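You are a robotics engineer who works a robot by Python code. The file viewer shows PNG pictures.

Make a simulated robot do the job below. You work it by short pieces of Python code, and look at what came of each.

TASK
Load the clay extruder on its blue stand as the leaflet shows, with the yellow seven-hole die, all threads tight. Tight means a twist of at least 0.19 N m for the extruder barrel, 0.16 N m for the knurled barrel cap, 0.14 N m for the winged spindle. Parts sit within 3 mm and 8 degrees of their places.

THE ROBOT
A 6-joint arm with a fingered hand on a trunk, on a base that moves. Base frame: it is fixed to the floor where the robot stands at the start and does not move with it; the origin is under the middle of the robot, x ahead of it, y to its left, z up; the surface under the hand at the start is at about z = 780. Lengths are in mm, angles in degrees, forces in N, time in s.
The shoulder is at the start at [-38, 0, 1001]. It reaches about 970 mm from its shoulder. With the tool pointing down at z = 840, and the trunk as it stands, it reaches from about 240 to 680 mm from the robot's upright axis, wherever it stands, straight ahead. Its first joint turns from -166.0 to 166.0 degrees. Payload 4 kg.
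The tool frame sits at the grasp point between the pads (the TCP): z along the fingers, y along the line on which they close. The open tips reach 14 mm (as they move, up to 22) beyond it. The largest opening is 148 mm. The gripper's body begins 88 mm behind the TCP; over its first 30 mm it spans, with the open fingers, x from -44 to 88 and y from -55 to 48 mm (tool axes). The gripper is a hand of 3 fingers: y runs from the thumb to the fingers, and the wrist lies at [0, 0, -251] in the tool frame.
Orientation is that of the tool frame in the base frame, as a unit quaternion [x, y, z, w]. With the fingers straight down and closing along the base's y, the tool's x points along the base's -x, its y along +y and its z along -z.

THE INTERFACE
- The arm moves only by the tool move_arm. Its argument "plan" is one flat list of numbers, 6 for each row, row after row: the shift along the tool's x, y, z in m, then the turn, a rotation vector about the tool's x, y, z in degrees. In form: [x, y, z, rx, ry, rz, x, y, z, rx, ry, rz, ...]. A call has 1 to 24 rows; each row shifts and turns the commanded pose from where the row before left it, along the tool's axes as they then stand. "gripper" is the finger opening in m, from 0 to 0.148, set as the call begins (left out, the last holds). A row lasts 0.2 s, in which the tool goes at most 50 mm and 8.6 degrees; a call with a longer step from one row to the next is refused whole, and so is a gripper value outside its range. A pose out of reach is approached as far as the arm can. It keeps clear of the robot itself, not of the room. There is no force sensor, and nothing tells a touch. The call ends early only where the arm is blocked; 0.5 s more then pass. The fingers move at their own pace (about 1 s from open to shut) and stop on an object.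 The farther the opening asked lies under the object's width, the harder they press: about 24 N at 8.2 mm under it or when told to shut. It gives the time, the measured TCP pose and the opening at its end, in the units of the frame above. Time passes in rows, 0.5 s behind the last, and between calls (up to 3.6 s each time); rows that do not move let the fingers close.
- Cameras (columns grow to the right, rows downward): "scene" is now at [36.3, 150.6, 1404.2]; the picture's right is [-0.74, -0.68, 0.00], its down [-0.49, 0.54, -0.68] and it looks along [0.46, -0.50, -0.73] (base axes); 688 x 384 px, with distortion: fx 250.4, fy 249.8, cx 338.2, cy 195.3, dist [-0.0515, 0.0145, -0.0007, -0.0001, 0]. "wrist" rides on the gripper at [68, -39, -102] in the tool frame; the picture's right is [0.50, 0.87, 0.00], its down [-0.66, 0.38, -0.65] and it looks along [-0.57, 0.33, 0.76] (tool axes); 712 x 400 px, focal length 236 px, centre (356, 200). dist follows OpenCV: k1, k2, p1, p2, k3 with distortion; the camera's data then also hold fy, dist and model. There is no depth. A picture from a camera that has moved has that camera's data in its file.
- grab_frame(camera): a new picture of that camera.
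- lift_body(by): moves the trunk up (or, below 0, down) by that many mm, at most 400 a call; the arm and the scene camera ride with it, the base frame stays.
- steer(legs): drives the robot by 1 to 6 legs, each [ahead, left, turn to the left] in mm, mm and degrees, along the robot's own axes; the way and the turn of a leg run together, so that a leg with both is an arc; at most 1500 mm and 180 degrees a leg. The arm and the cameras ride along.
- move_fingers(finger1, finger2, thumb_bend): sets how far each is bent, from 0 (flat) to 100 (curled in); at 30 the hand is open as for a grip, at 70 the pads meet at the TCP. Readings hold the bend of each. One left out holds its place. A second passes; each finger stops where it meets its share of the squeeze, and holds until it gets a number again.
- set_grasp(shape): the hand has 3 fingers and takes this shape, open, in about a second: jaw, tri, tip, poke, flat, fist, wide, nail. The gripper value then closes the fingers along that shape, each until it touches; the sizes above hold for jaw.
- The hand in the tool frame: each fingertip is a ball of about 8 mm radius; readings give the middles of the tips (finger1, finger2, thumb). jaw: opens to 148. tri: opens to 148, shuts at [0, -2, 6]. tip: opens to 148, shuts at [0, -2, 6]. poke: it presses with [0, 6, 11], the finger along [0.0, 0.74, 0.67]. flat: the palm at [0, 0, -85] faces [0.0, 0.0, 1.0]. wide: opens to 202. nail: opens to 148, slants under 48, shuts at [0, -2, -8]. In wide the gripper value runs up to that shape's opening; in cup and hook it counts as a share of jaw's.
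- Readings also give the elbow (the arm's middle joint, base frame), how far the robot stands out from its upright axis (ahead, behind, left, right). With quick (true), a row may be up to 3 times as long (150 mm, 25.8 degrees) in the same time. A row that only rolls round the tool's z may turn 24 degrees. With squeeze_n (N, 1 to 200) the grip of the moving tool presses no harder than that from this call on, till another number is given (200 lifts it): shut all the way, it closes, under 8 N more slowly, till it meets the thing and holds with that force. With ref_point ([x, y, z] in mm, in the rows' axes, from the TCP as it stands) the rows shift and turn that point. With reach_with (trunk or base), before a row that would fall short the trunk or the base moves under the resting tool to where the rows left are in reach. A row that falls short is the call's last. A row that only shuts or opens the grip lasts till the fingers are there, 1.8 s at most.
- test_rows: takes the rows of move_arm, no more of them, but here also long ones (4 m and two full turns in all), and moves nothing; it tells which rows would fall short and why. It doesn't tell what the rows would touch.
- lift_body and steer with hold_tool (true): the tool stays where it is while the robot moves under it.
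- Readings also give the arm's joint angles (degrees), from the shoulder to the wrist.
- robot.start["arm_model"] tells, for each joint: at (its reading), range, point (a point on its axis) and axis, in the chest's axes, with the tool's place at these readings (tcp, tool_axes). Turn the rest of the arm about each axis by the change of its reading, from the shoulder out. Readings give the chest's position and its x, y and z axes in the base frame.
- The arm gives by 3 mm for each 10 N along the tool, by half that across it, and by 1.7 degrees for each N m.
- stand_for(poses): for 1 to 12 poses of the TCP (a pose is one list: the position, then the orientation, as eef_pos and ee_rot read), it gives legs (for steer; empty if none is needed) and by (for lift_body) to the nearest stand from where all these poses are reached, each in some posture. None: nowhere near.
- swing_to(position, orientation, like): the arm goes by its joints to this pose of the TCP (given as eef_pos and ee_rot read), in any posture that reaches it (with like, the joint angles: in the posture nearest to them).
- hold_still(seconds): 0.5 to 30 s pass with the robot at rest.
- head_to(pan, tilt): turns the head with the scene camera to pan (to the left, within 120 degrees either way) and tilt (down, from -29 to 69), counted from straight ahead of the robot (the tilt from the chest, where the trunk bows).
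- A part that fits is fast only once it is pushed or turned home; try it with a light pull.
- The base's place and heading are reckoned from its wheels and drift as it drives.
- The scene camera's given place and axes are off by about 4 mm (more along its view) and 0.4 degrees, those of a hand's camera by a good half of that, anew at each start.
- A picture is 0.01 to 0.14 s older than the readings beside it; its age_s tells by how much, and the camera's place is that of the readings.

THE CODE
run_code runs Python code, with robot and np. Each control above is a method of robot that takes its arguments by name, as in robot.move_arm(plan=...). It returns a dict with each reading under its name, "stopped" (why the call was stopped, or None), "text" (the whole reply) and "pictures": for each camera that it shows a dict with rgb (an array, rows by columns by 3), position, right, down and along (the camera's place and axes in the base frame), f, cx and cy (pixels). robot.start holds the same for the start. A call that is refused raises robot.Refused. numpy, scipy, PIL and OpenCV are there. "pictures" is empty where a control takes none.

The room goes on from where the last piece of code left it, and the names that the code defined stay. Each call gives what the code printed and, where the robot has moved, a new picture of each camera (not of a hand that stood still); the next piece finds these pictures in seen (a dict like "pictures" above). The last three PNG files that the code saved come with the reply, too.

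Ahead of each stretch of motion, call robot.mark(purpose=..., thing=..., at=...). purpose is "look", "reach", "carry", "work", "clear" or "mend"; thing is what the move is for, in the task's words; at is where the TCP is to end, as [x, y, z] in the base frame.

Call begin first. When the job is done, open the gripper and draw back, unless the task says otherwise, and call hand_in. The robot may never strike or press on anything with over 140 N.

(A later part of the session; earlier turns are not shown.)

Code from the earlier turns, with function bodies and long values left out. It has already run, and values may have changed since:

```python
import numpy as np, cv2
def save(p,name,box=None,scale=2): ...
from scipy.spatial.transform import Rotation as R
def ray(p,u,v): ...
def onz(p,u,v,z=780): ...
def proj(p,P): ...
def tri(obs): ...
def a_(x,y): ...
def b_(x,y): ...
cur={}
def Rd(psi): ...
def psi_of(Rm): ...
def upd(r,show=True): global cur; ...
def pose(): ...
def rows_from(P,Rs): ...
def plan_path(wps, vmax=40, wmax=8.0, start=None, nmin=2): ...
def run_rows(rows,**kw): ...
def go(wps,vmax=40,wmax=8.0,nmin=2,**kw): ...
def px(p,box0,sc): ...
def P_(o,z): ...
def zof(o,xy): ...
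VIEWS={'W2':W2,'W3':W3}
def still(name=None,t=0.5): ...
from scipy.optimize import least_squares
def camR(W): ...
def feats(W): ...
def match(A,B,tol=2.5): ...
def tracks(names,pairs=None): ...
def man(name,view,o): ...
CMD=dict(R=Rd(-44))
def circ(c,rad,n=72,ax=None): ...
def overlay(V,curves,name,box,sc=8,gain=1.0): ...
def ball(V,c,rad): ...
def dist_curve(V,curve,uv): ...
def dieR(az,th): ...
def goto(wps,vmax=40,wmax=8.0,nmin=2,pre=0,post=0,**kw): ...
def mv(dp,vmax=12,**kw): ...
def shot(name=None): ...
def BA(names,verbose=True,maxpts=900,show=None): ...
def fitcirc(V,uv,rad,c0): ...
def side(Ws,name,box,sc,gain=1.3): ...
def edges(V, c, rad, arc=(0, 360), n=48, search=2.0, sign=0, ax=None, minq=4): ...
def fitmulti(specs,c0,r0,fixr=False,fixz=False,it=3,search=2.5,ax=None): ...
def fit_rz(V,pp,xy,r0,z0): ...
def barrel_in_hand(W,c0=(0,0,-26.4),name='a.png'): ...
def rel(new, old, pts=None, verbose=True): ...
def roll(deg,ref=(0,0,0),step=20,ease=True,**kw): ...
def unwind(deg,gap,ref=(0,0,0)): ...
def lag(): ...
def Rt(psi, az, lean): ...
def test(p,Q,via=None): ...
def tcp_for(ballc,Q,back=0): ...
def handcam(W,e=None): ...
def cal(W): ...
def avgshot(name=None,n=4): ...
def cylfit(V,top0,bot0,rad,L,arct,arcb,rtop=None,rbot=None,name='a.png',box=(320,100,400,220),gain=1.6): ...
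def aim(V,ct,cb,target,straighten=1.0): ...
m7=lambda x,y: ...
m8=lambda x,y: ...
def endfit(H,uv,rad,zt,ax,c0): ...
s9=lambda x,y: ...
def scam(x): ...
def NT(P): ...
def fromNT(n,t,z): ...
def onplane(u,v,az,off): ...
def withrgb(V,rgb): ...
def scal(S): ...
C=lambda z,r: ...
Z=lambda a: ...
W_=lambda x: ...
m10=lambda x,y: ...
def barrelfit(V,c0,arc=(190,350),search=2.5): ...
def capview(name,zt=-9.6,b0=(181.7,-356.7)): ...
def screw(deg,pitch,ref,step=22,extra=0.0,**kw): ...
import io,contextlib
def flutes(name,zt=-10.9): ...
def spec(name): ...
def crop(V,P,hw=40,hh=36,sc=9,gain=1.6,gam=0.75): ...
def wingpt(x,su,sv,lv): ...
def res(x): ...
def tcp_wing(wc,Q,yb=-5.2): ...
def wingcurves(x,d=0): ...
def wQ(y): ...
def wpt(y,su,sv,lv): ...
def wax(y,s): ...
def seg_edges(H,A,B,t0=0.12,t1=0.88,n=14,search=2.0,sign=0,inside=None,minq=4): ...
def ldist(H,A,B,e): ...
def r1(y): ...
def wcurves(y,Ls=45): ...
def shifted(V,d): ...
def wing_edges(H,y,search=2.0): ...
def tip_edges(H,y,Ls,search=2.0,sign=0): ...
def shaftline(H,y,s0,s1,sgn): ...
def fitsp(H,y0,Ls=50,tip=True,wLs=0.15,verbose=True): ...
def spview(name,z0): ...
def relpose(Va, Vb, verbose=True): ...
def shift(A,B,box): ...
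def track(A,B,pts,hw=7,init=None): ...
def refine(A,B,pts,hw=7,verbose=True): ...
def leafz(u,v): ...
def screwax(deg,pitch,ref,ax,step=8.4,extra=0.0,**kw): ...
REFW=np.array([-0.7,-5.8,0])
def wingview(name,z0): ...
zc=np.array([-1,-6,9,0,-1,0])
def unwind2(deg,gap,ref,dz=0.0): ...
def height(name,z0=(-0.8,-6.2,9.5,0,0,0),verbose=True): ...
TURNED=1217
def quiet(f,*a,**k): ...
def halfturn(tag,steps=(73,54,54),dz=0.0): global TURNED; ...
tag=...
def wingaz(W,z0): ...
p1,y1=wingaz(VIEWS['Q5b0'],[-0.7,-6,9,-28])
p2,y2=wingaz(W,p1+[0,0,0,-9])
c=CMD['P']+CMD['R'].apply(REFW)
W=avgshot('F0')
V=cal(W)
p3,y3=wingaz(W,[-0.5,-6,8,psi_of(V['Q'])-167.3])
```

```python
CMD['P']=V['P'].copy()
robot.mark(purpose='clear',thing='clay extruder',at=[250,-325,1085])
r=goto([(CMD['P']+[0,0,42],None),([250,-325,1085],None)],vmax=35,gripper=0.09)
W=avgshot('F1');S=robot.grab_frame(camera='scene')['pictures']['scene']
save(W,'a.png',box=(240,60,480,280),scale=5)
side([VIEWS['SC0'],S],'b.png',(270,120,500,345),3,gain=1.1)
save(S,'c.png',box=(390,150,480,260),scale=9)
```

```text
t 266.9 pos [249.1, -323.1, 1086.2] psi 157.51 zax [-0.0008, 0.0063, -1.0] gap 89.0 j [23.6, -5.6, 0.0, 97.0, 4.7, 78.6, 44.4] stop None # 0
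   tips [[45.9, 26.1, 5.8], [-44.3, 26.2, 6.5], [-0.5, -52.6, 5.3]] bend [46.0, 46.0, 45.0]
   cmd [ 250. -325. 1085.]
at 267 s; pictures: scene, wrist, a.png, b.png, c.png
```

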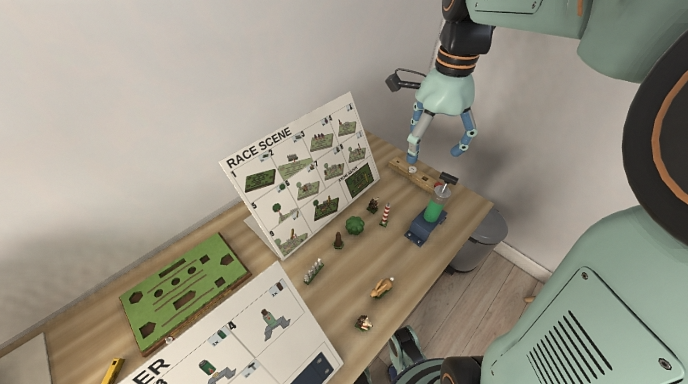

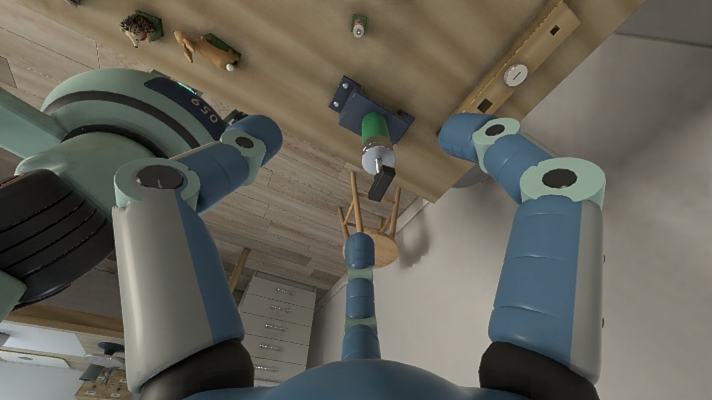

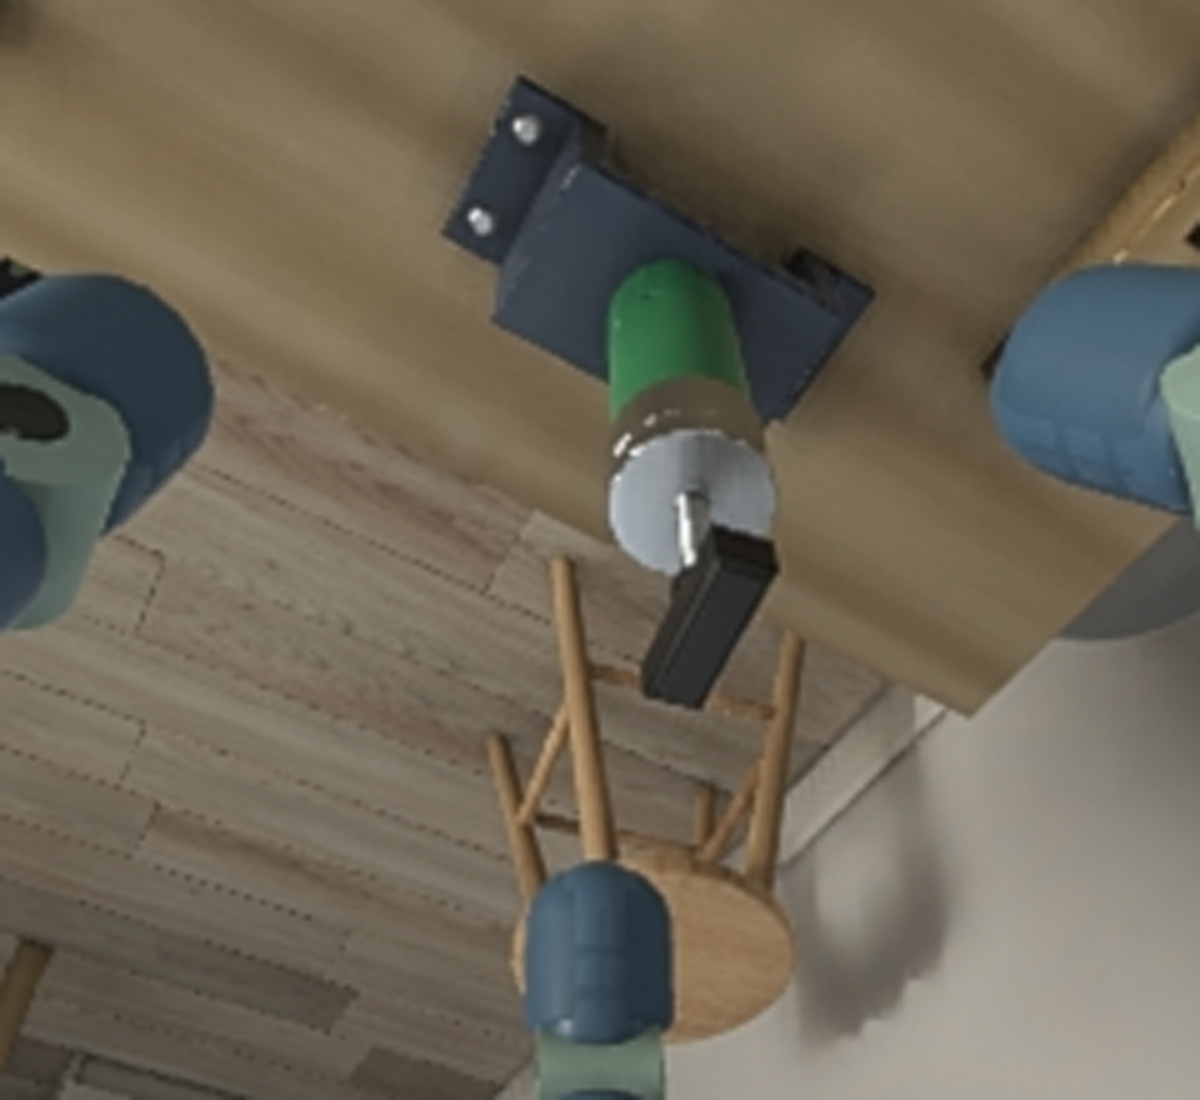

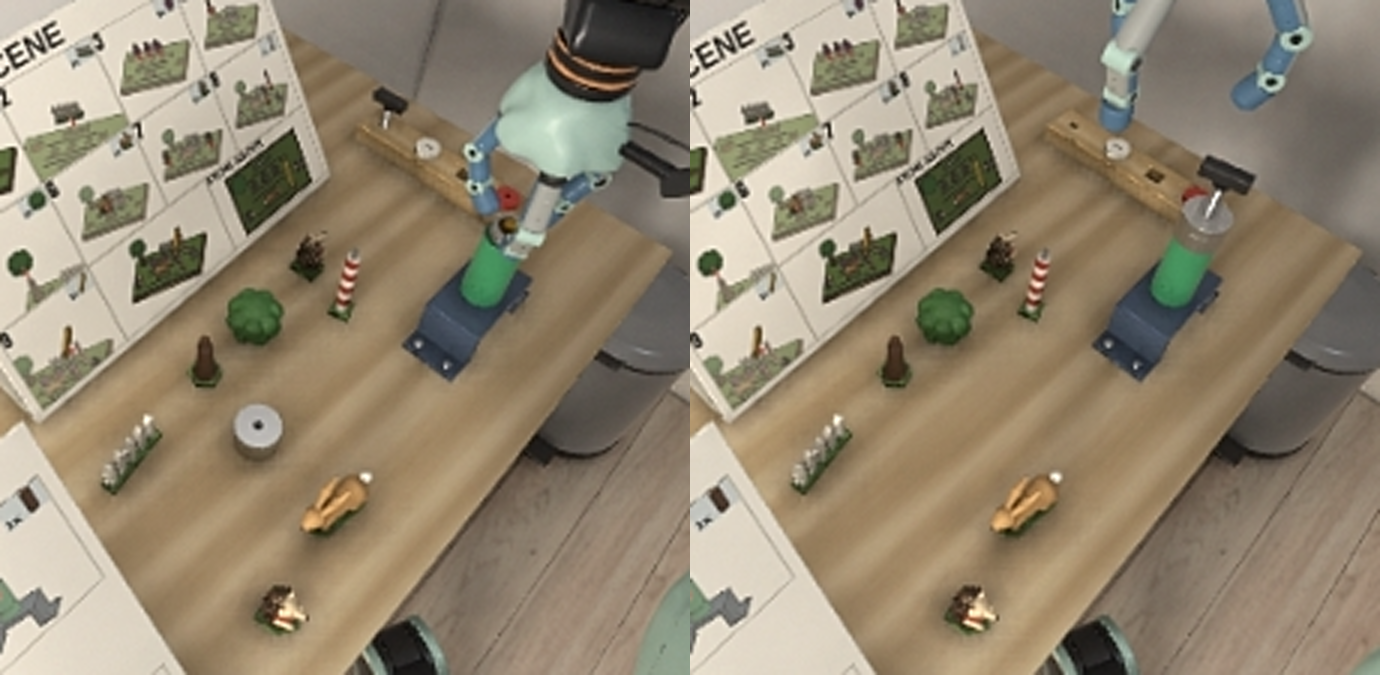

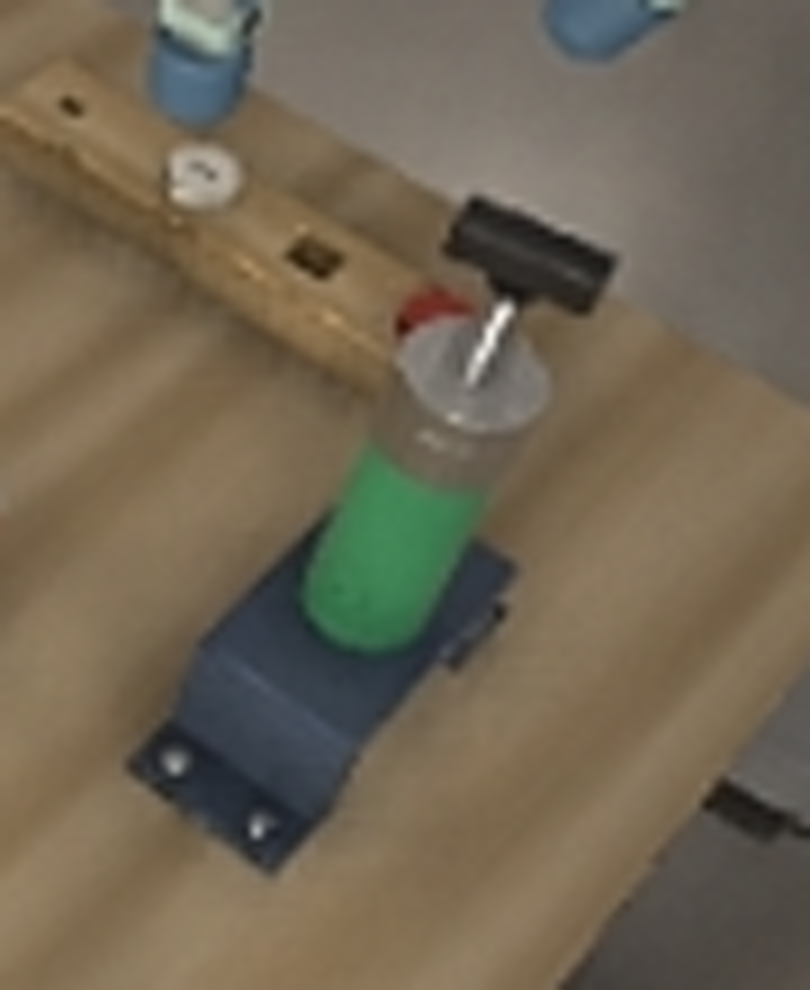

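Request:
hand_in()

```text
Handed in.
```

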